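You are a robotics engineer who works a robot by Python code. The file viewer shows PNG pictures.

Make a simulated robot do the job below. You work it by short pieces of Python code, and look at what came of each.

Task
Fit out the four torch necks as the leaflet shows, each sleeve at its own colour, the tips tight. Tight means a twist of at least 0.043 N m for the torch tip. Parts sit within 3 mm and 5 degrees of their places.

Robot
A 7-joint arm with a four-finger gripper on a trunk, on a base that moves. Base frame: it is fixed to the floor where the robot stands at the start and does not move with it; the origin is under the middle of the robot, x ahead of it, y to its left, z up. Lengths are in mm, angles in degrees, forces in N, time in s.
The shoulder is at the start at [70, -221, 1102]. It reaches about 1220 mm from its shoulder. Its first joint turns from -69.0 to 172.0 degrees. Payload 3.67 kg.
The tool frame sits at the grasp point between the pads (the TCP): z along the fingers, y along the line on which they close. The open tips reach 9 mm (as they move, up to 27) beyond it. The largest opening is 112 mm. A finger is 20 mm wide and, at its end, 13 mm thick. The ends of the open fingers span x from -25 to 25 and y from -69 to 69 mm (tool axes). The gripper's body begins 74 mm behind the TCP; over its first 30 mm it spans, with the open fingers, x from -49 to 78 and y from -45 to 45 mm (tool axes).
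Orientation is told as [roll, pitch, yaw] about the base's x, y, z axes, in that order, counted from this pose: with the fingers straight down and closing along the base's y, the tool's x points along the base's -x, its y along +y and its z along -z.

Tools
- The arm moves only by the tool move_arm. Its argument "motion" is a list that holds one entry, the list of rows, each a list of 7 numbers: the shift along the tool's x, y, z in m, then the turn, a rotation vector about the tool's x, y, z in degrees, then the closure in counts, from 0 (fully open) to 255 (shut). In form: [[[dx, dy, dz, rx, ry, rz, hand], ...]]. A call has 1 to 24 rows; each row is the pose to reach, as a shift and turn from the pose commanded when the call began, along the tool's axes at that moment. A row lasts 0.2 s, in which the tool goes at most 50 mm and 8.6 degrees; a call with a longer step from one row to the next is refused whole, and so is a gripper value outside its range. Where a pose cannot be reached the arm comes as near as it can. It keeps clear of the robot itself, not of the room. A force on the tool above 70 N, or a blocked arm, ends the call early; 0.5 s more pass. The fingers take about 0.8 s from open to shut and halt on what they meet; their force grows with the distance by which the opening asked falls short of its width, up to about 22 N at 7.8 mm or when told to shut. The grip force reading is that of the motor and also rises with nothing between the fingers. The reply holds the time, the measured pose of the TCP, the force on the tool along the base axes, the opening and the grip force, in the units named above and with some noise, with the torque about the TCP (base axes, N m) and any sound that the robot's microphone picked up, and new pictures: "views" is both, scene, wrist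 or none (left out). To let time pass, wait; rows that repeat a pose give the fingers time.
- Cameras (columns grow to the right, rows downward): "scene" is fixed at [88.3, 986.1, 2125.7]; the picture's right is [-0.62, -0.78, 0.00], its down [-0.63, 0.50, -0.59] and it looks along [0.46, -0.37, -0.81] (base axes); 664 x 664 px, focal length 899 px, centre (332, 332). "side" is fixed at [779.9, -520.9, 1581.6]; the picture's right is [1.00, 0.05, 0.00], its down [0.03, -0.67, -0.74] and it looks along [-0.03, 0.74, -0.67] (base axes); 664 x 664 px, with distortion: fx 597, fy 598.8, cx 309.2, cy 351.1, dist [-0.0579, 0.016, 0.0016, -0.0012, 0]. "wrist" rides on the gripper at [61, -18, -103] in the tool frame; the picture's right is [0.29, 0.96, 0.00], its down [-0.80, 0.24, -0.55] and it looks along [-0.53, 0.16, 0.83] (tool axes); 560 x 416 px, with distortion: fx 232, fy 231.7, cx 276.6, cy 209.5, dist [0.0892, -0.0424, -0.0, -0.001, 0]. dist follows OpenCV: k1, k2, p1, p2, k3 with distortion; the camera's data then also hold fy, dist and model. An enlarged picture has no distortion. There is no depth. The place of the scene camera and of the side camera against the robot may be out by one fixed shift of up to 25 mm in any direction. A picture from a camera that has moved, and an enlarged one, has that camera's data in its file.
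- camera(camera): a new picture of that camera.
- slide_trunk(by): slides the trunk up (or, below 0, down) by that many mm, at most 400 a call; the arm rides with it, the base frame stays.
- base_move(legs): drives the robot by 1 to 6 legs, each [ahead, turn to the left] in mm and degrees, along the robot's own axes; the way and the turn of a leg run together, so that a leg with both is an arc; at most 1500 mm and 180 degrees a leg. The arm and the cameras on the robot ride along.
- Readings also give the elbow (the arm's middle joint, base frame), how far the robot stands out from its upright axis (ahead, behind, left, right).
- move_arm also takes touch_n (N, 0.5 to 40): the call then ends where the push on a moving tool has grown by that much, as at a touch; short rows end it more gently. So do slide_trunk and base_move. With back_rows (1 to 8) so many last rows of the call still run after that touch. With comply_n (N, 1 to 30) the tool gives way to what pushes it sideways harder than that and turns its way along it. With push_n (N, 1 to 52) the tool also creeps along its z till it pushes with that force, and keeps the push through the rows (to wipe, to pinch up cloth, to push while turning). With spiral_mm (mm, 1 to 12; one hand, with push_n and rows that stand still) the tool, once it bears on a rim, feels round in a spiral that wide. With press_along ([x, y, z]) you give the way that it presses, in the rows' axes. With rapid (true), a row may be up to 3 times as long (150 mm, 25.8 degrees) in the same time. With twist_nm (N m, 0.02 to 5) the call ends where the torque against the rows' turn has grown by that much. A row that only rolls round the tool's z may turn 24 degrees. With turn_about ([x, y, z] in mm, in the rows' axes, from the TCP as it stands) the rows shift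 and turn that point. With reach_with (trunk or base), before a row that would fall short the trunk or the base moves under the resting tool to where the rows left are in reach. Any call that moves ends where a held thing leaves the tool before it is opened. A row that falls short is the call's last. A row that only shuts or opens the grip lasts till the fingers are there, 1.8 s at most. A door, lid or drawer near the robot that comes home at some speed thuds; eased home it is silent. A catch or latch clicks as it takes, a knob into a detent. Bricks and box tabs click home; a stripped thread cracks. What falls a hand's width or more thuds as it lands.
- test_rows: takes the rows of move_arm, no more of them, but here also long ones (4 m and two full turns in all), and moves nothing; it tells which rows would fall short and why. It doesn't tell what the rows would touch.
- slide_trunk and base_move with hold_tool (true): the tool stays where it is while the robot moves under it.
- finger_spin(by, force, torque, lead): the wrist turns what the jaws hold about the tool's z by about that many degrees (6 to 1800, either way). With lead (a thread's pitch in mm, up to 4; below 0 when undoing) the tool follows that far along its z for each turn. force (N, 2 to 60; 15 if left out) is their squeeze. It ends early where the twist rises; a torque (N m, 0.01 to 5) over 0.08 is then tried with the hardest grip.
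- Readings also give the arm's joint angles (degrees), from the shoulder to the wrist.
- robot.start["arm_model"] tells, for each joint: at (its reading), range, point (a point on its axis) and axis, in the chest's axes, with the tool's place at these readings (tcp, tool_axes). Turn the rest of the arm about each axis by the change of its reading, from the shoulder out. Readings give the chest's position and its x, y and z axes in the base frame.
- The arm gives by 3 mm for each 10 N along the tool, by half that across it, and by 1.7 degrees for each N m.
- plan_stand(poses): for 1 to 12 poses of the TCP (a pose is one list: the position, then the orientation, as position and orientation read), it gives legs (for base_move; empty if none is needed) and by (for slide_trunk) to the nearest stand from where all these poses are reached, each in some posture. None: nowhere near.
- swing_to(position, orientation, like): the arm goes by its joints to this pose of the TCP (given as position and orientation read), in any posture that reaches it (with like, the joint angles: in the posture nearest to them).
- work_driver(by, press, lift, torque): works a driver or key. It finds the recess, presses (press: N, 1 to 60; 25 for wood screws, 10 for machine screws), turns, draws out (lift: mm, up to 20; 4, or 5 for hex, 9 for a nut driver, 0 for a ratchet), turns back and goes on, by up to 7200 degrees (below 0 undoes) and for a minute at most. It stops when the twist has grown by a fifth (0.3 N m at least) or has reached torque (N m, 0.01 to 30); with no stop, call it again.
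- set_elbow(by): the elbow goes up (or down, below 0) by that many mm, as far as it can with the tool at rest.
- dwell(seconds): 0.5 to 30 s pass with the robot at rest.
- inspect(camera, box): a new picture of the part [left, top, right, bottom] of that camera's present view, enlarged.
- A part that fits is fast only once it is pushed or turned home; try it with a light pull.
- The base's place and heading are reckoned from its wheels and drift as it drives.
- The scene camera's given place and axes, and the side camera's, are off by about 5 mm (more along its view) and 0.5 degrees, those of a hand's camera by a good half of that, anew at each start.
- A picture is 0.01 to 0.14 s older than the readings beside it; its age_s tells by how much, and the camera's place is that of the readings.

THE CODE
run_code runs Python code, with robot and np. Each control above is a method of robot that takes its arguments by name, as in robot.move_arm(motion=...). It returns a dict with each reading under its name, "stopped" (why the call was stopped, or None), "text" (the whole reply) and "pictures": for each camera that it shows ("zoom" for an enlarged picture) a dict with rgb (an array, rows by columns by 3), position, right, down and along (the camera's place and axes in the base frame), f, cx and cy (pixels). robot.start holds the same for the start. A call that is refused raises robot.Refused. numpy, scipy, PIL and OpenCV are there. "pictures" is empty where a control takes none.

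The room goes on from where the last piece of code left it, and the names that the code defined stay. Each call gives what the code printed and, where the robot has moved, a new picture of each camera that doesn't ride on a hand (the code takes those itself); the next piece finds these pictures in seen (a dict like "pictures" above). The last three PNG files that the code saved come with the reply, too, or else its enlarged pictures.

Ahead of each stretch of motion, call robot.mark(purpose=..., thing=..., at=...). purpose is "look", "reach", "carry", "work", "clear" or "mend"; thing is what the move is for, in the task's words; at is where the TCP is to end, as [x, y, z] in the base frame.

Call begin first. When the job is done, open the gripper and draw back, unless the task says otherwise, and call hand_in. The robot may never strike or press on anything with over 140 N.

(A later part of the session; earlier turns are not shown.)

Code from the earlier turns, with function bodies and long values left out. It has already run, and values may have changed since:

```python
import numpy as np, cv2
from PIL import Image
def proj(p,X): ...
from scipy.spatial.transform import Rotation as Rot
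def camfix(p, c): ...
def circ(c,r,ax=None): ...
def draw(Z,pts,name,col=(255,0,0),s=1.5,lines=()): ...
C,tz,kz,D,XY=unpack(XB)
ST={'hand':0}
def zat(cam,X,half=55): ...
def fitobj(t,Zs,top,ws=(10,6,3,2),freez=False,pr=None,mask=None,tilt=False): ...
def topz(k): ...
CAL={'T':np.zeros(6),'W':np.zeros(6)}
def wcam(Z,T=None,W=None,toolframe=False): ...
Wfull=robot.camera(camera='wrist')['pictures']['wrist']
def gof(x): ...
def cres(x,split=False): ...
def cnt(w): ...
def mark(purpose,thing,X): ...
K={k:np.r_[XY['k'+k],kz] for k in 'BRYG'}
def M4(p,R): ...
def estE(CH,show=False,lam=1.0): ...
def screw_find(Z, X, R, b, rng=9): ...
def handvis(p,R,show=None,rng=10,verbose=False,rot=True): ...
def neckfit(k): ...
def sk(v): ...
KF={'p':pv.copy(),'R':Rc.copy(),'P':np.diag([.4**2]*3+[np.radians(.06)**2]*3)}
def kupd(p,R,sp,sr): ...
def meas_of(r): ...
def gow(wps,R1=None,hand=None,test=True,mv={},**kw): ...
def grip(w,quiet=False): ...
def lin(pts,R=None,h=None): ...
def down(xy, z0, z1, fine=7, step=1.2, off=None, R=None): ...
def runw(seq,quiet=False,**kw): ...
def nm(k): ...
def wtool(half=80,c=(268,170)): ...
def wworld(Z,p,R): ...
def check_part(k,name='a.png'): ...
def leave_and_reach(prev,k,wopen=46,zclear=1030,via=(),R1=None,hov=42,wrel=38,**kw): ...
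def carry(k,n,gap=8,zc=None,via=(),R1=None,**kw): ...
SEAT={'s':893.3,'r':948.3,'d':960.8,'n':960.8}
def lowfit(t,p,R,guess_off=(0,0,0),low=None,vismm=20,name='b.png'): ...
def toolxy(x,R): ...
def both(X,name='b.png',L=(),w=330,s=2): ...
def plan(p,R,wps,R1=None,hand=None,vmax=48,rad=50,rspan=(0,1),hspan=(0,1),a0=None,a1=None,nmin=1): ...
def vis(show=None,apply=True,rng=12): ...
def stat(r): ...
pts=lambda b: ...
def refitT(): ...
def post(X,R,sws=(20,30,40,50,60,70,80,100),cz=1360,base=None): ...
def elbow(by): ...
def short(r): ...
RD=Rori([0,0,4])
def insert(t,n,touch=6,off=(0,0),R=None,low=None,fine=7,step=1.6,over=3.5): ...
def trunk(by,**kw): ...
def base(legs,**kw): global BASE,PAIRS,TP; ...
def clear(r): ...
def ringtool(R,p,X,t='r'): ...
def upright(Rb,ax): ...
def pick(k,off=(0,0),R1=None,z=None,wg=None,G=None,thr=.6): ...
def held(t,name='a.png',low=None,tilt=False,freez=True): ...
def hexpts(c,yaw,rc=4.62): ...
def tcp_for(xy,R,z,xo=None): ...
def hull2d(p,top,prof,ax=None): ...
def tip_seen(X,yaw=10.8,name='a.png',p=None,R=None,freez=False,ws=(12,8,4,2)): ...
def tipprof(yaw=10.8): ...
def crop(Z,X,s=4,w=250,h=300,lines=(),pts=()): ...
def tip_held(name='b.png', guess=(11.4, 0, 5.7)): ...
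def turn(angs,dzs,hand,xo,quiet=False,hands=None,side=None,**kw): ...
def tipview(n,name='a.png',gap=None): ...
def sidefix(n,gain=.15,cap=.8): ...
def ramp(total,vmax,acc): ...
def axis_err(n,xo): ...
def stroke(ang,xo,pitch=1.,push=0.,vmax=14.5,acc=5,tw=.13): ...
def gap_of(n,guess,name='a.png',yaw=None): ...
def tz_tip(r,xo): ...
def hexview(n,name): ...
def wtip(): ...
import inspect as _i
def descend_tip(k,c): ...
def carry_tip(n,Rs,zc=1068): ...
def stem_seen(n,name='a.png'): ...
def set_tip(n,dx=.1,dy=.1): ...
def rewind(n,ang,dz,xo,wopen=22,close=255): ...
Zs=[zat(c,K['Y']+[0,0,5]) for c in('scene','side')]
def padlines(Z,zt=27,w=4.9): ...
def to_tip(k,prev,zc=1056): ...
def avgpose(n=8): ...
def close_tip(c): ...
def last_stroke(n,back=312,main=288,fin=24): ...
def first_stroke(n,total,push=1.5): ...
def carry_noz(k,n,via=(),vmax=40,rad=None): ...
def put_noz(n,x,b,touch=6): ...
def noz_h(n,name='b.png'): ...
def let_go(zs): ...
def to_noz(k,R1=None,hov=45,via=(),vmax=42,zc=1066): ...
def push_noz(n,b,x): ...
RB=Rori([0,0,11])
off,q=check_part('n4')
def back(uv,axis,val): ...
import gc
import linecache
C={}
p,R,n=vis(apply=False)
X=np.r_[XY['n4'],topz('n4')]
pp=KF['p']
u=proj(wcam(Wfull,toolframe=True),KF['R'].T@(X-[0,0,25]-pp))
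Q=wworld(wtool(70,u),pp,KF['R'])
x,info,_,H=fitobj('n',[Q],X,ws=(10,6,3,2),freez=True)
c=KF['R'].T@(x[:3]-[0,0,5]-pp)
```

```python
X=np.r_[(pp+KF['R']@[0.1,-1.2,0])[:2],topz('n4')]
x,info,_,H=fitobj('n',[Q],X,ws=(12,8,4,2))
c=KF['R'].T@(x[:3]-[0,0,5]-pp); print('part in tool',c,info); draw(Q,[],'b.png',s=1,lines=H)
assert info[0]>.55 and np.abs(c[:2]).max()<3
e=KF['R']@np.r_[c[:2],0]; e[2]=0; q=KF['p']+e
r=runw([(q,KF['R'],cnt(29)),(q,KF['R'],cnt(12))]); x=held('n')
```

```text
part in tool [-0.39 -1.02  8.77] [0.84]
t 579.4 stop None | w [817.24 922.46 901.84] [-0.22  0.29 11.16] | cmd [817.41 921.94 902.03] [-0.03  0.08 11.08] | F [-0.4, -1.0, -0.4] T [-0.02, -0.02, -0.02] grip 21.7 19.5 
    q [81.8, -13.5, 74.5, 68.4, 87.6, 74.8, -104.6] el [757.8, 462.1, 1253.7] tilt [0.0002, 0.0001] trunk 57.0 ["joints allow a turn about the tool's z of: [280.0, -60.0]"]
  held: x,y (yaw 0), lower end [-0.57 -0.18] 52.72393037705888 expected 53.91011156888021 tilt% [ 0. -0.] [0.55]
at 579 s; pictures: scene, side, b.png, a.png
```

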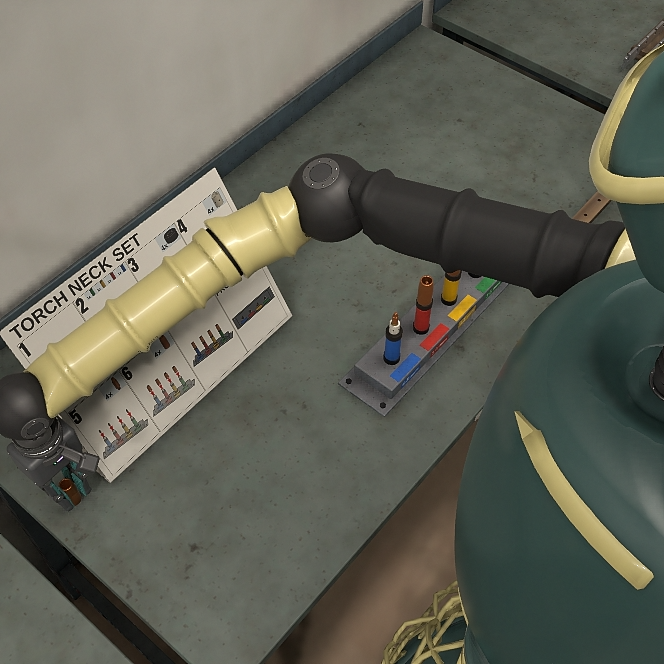

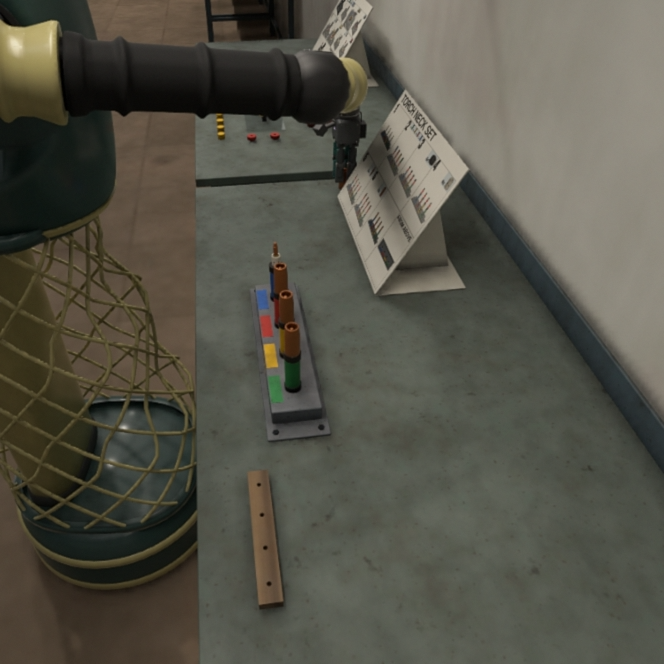

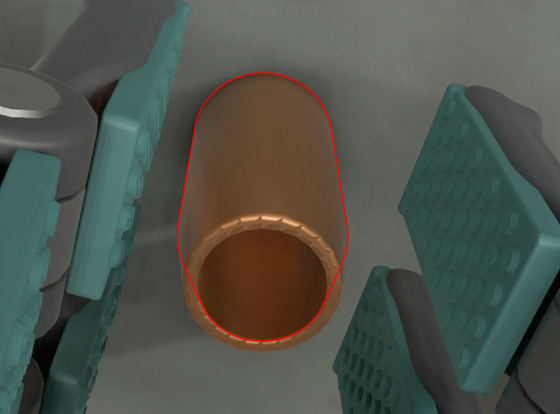

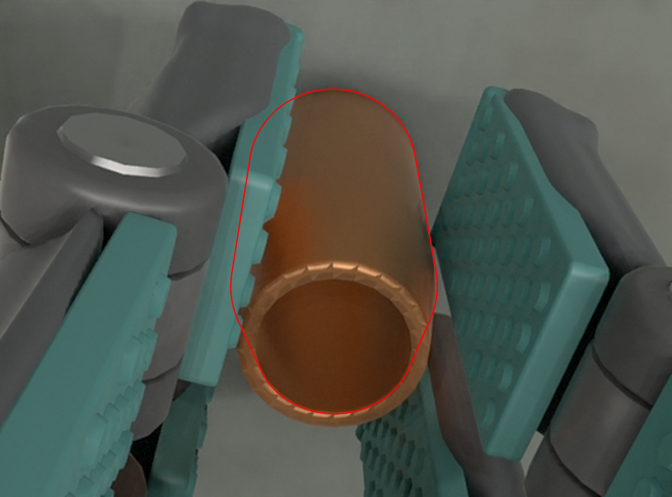

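```python
ST['grasp_z']=901.8
x,b=carry_noz('n4','B',rad=[75,28])
```

```text
t 585.3 stop None | w [ 690.89  392.43 1042.54] [0.04 0.21 3.98] | cmd [ 690.61  392.13 1042.77] [0.01 0.02 4.  ] | F [0.5, 0.2, -1.8] T [0.01, 0.0, -0.02] grip 21.7 18.9 
    q [94.8, 50.8, 74.9, 136.9, 83.9, 80.0, -94.5] el [650.6, -82.1, 1350.1] tilt [0.0001, -0.0005] trunk 57.0 ["joints allow a turn about the tool's z of: [270.0, -70.0]"]
  forearm axis to leaflet edge 380 wrist u 753 wrist z 1264 chest z 1331.5
  vis [ 690.62  393.09 1042.41] [0.17 0.17 3.88] (4, 3) minus cmd [ 0.01  0.96 -0.37] minus w [-0.26  0.66 -0.13] tilt [0.0001, -0.0005]
  held: x,y (yaw 0), lower end [-0.57 -0.26] 52.87739513875231 expected 53.29365862797397 tilt% [ 0. -0.] [0.58]
  lower end [689.84 393.77 988.83] off tool axis [-0.75  0.93] low 53.67738039724002 [0.19, 0.23]
  lower end minus neck [-0.61  1.78  6.23]
at 585 s; pictures: scene, side, a.png, b.png
```

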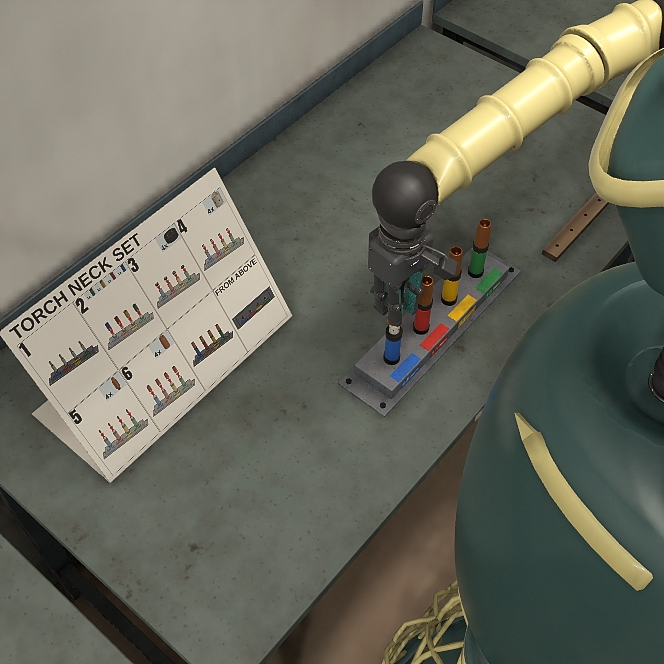

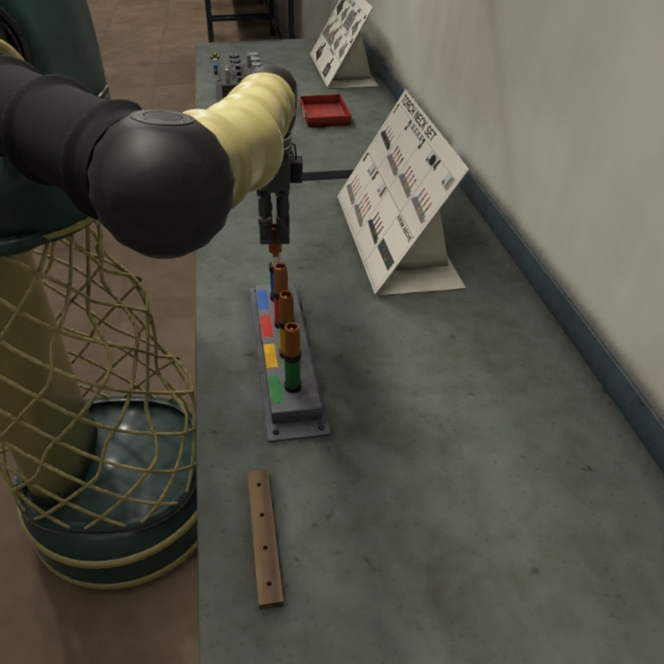

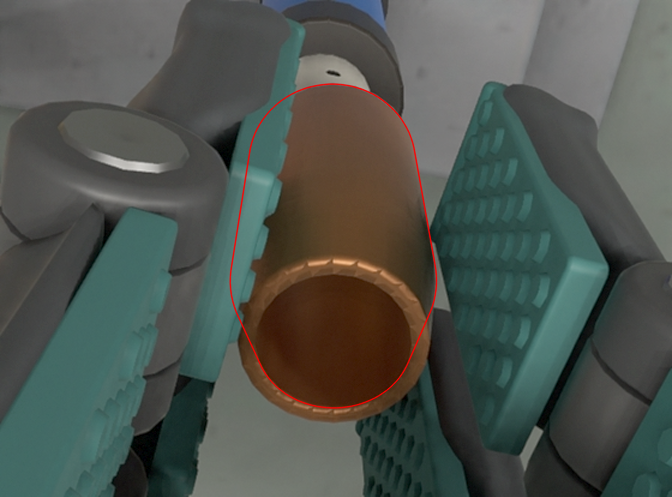

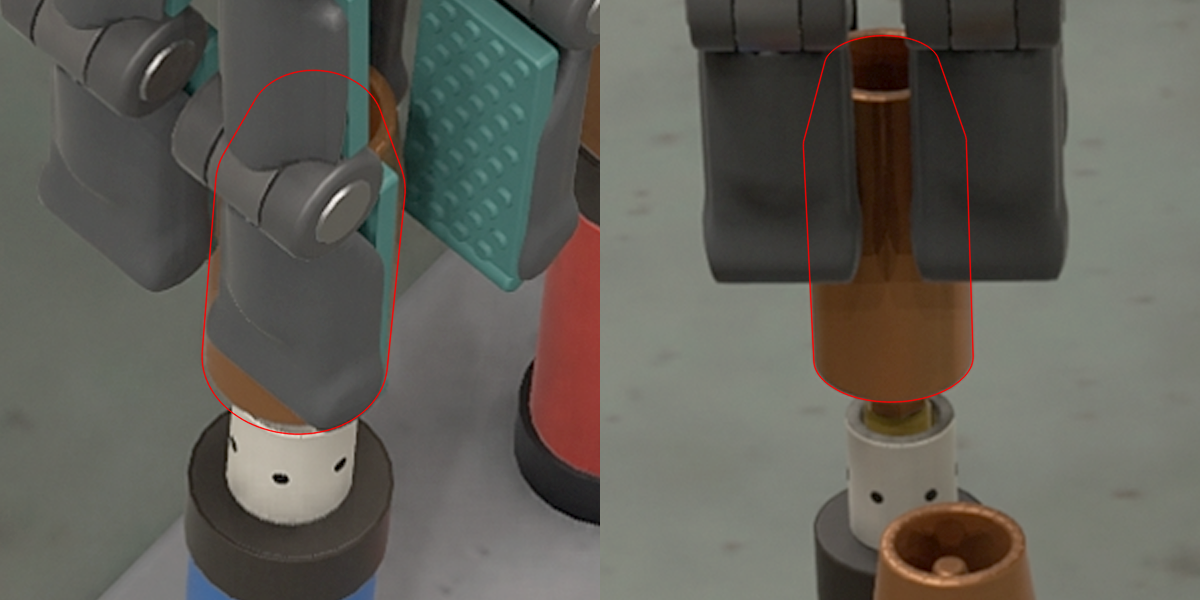

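```python
b2=np.r_[K['B'][:2]+[-.3,.75],b[2]]
r,zs,d=push_noz('B',b2,x)
```

```text
t 588.5 stop None | w [ 689.6   391.14 1013.17] [ 0.03 -0.38  3.98] | cmd [ 691.08  391.92 1006.14] [-0.   -0.03  4.  ] | F [-1.7, -1.7, 19.6] T [-0.01, 0.04, 0.01] grip 21.7 19.1 
    q [92.9, 50.5, 72.6, 136.4, 79.8, 78.2, -94.0] el [652.5, -79.2, 1338.8] tilt [-0.0008, -0.0004] trunk 57.0 ["joints allow a turn about the tool's z of: [270.0, -80.0]", 'heard: snap']
  vis [ 689.98  392.07 1013.2 ] [ 0.11 -0.2   3.95] (4, 3) minus cmd [-1.1   0.16  7.1 ] minus w [0.38 0.94 0.03] tilt [-0.0008, -0.0004]
  nozzle off its place [0.13 0.21 0.18] [0.22, 0.12]
  heard snap hand over seat -0.39728693319534614
at 589 s; pictures: scene, side, b.png
```

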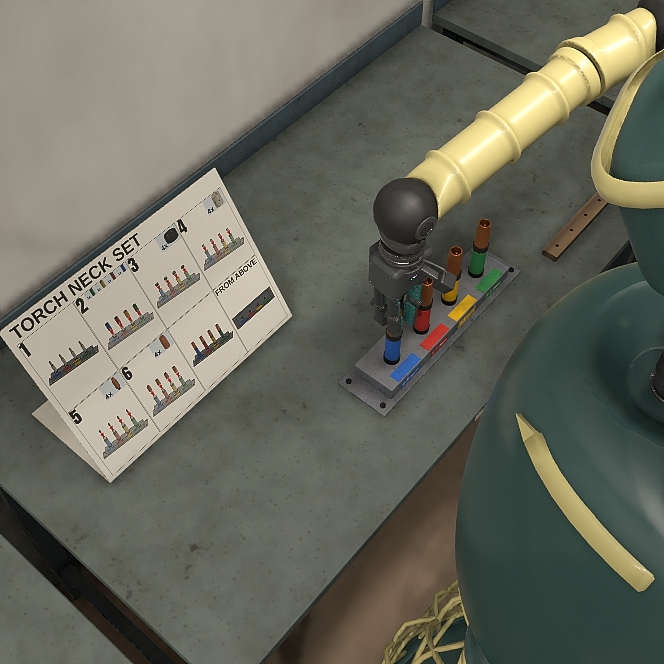

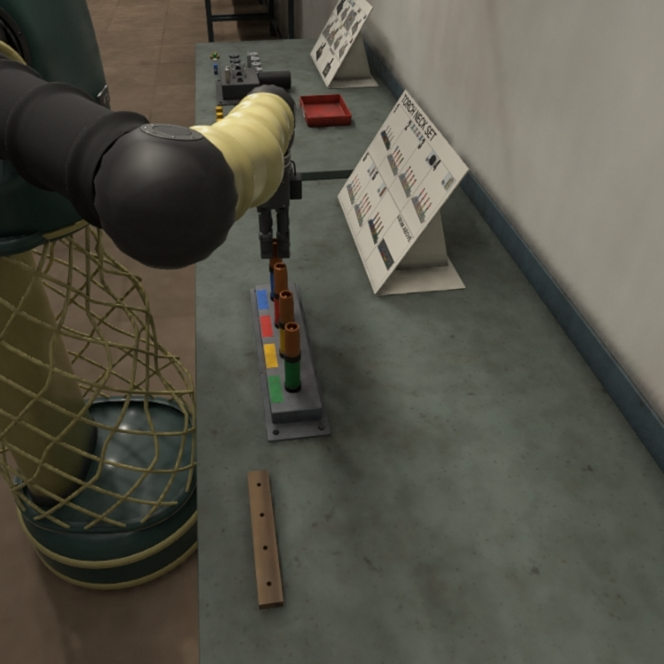

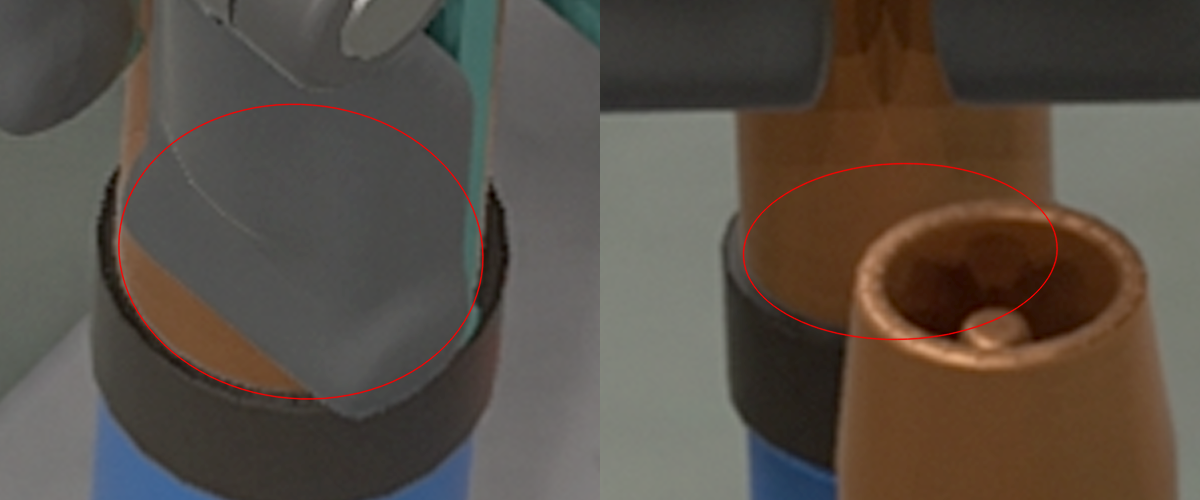

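```python
let_go(zs); p=KF['p'].copy(); E=np.array([705,455,1165.]); mark('clear','nozzle',E)
r=gow([[*p[:2],1095],E],RD,hand=0,rad=[30],hspan=(.35,1))
for n in 'BRYG':
    print(n,end=''); noz_h(n,'m.png')
    X=np.r_[K[n][:2],SEAT['n']+.4+D['n'][1]]
ims=[]
for n in 'BRYG':
    X=np.r_[K[n][:2],950]; Z=zat('scene',X,half=60)
    ims.append(crop(Z,X,s=1.5,w=160,h=420,lines=[proj(Z,circ(np.r_[K[n][:2],1010.2],9.7))]))
Image.fromarray(np.hstack(ims)).save('a.png')
ims=[]
for n in 'BRYG':
    X=np.r_[K[n][:2],950]; Z=zat('side',X,half=60)
    ims.append(crop(Z,X,s=1.5,w=160,h=420,lines=[proj(Z,circ(np.r_[K[n][:2],1010.2],9.7))]))
Image.fromarray(np.hstack(ims)).save('b.png')
Z=robot.inspect(camera='scene',box=[0,160,330,490]); Image.fromarray(Z['pictures']['zoom']['rgb']).resize((1300,1300)).save('m.png')
```

```text
t 591.8 stop None | w [ 706.33  454.54 1165.95] [-0.13  0.17  3.82] | cmd [ 705.34  454.9  1165.21] [-0.    0.02  3.99] | F [0.2, -0.1, 0.6] T [-0.02, 0.01, 0.01] grip 111.9 0.0 
    q [103.0, 43.1, 83.5, 132.7, 98.7, 85.5, -91.9] el [689.3, -30.0, 1420.2] tilt [0.0002, -0.0004] trunk 57.0 ["joints allow a turn about the tool's z of: [310.0, -80.0]"]
B  nozzle off its place [0.09 0.28 0.36] [0.31, 0.11]
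R  nozzle off its place [ 1.3  -0.61 -0.96] [0.3, 0.13]
Y  nozzle off its place [1.22 0.25 0.34] [0.28, 0.16]
G  nozzle off its place [ 0.4  -0.37  0.41] [0.28, 0.25]
at 592 s; pictures: scene, side, a.png, b.png, m.png
```

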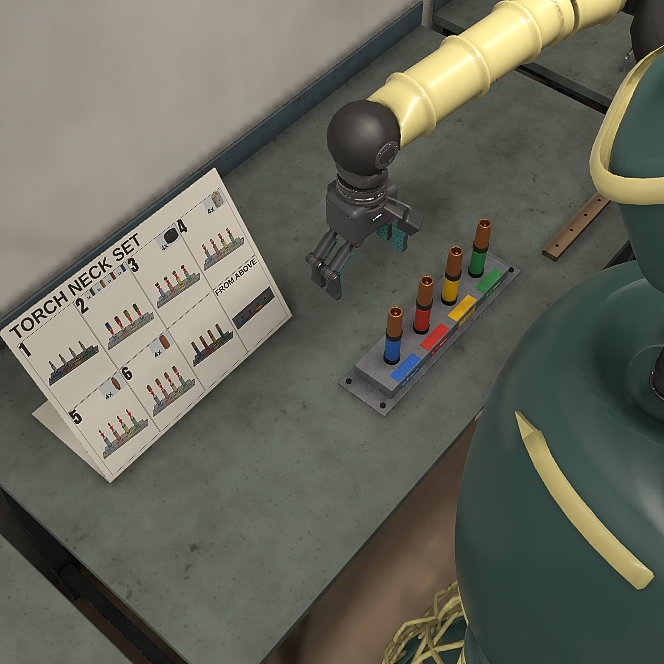

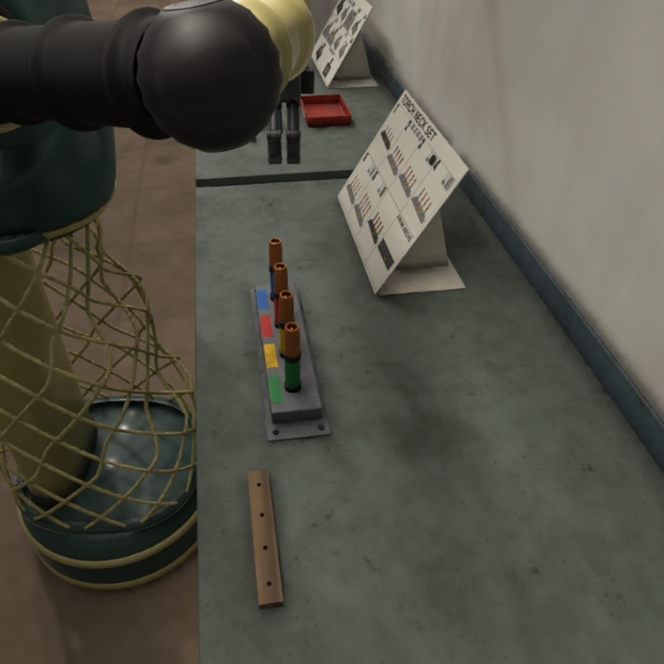

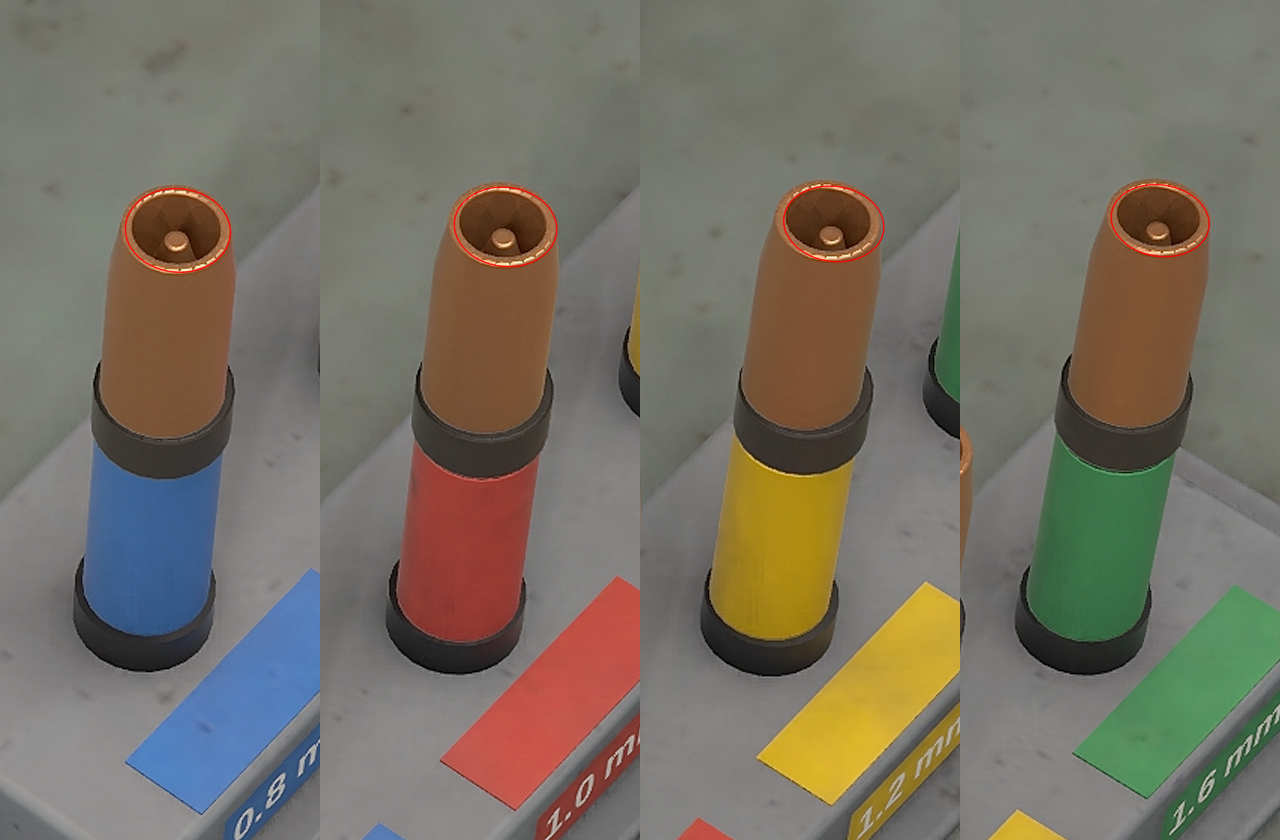

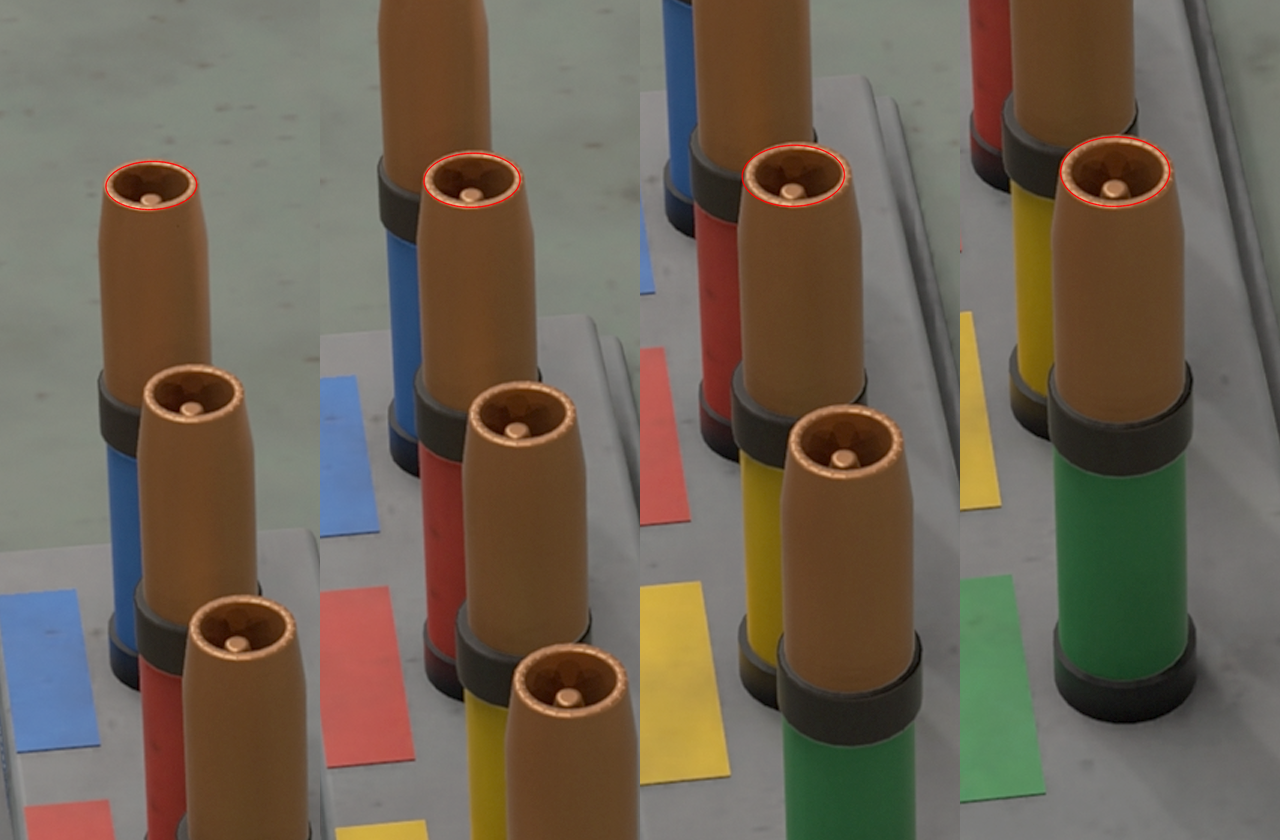

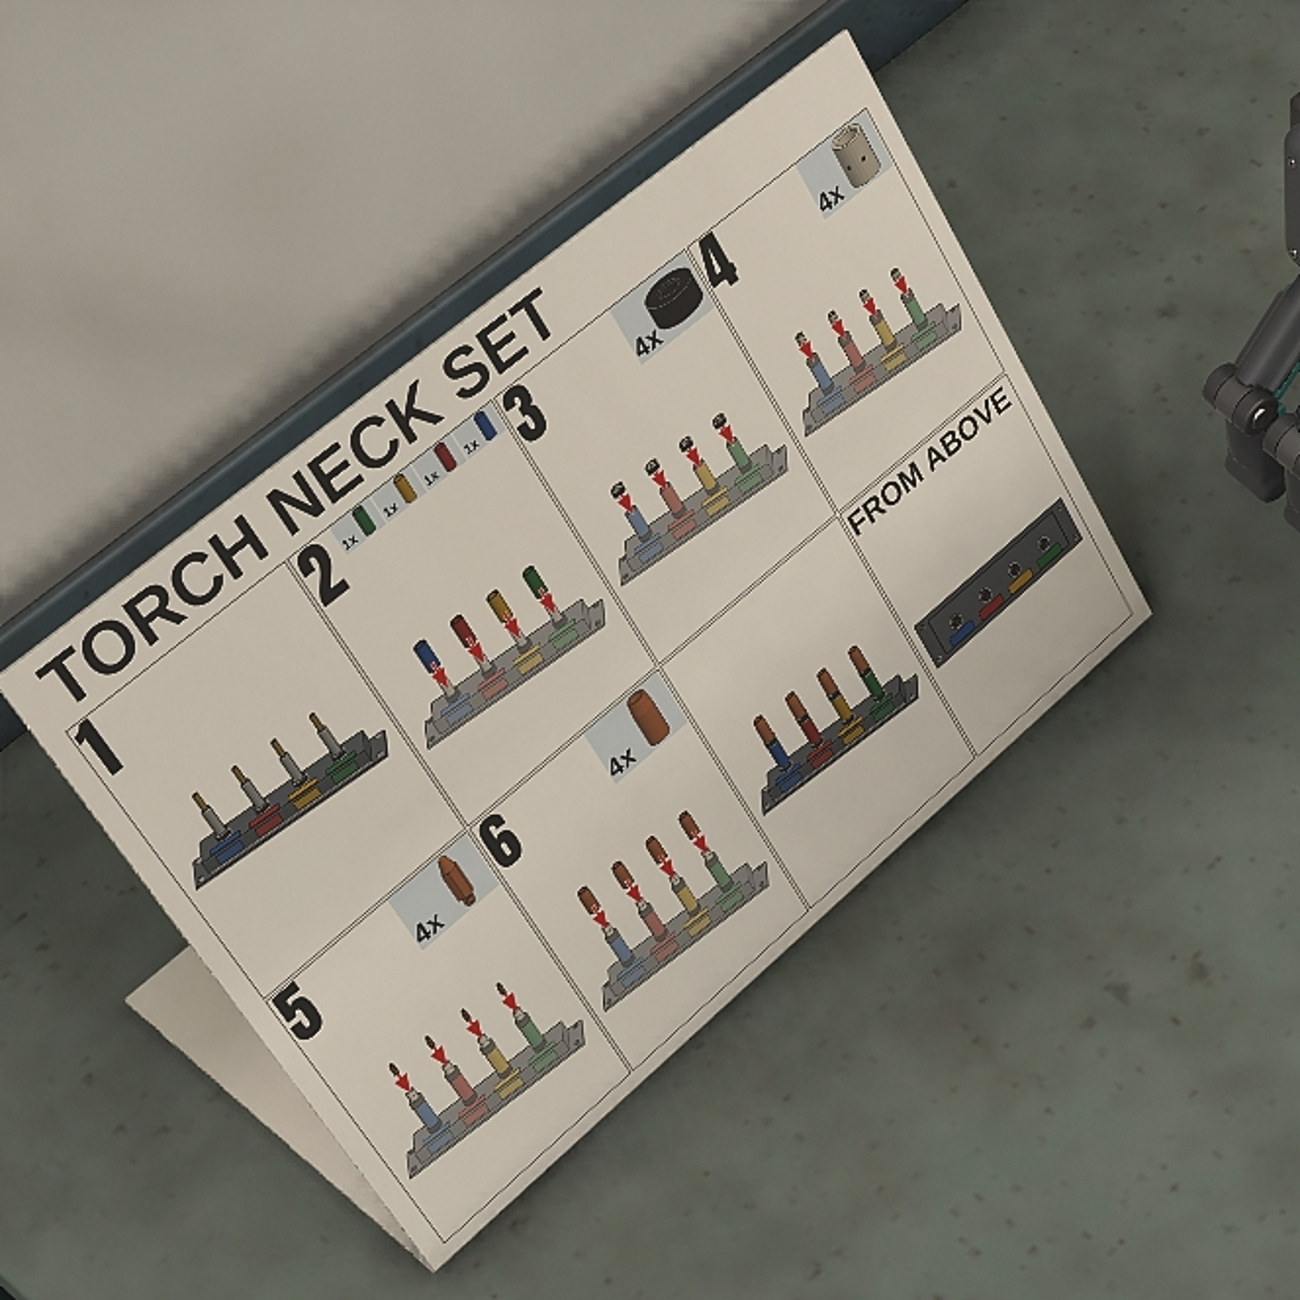

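```python
rowsI=[]
for cam in('scene','side'):
    a=robot.start['pictures'][cam]['rgb']; b_=robot.camera(camera=cam)['pictures'][cam]['rgb']
    rowsI.append(np.hstack([a,b_,np.clip(np.abs(a.astype(int)-b_)*3,0,255).astype(np.uint8)]))
Image.fromarray(np.vstack(rowsI)).save('a.png')
```

```text
at 592 s; pictures: a.png
```

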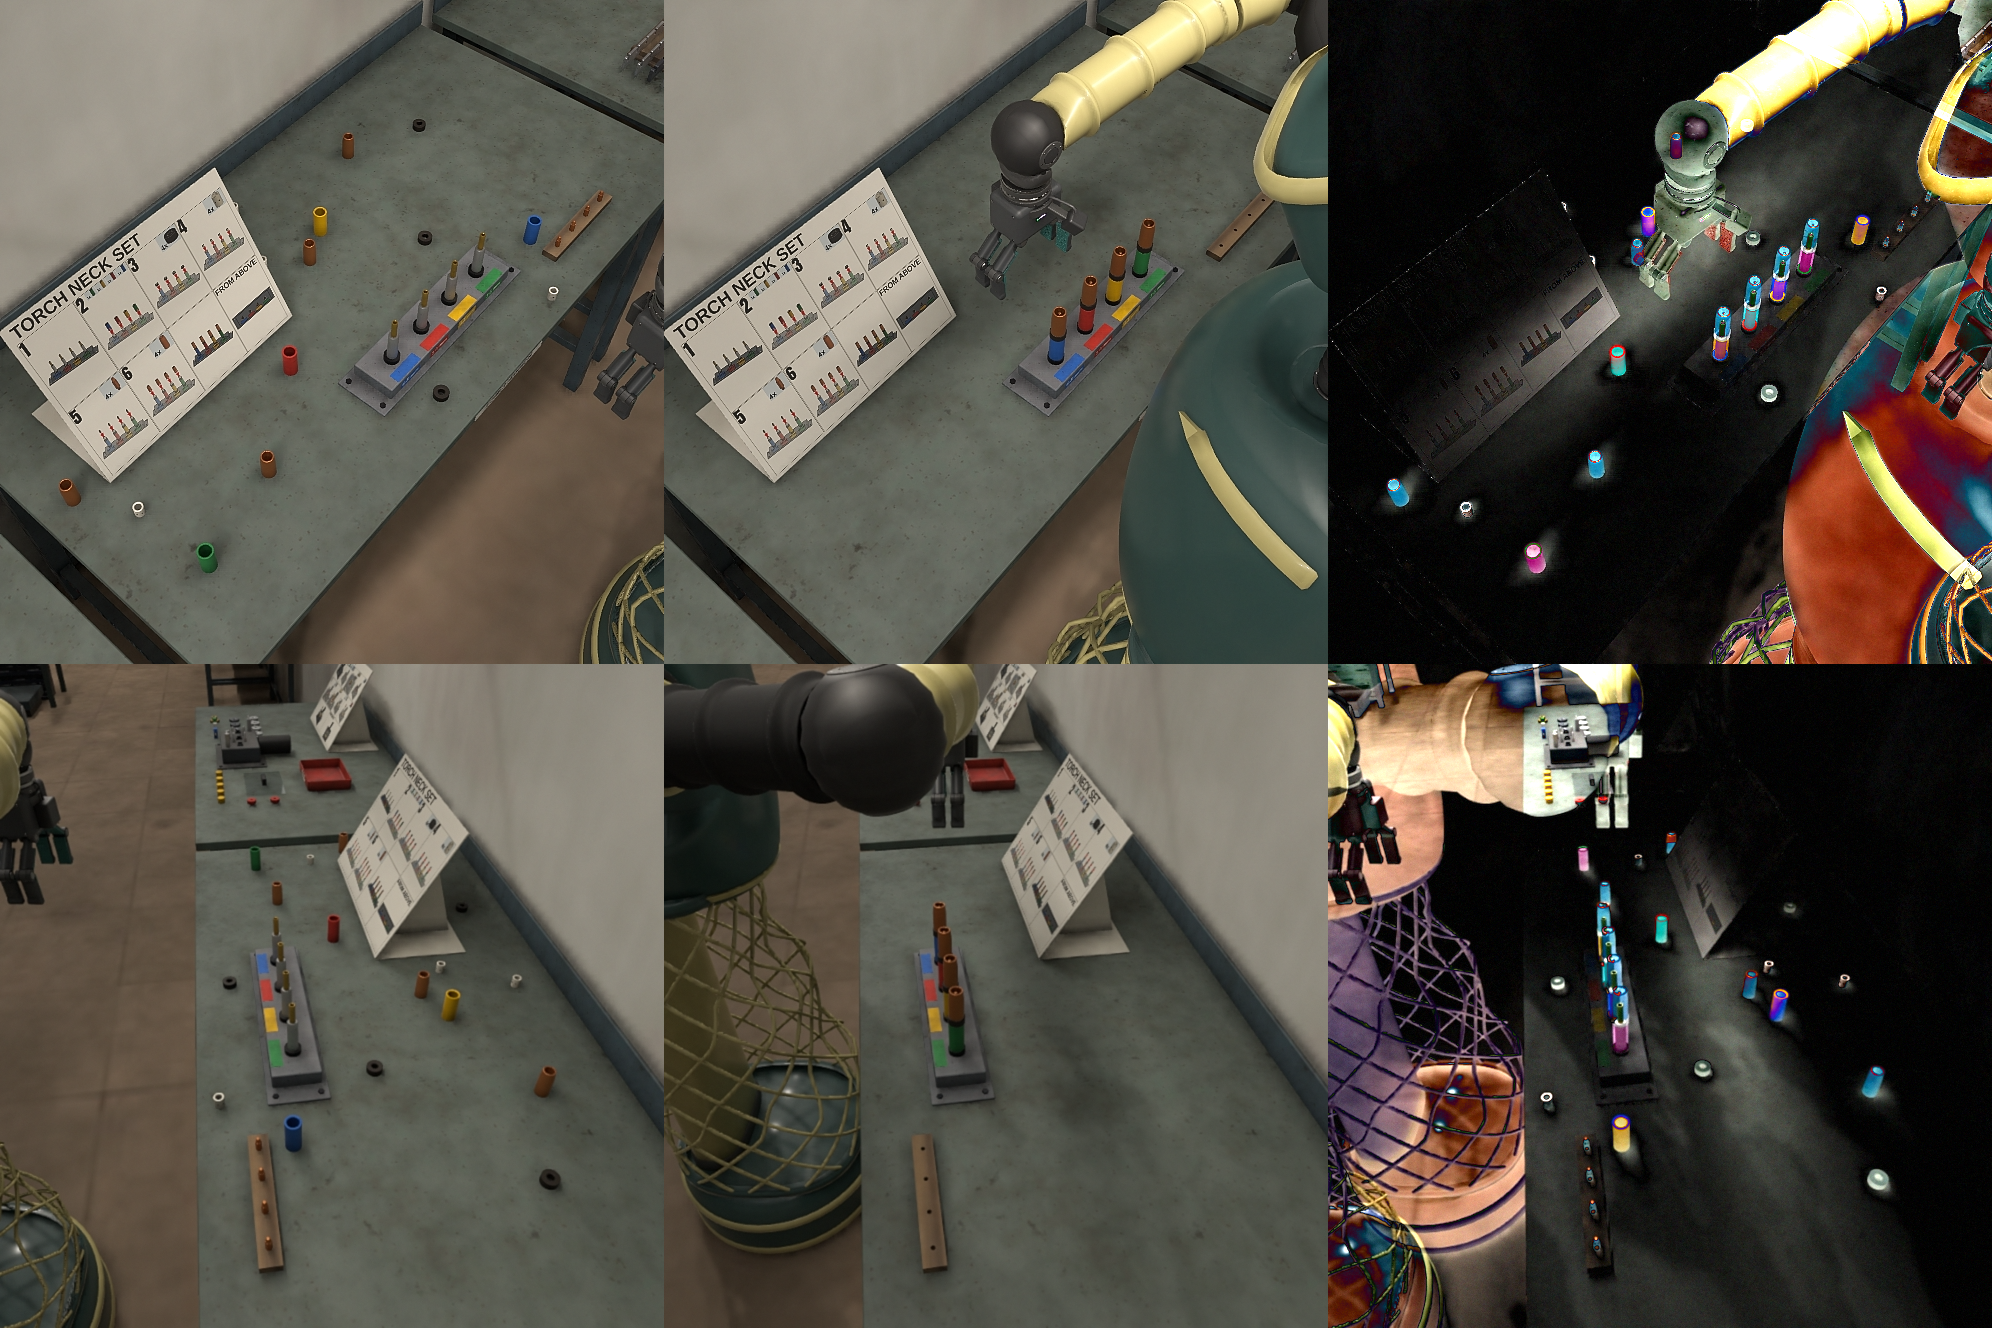

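Request:
hand_in()

```text
Handed in.
```

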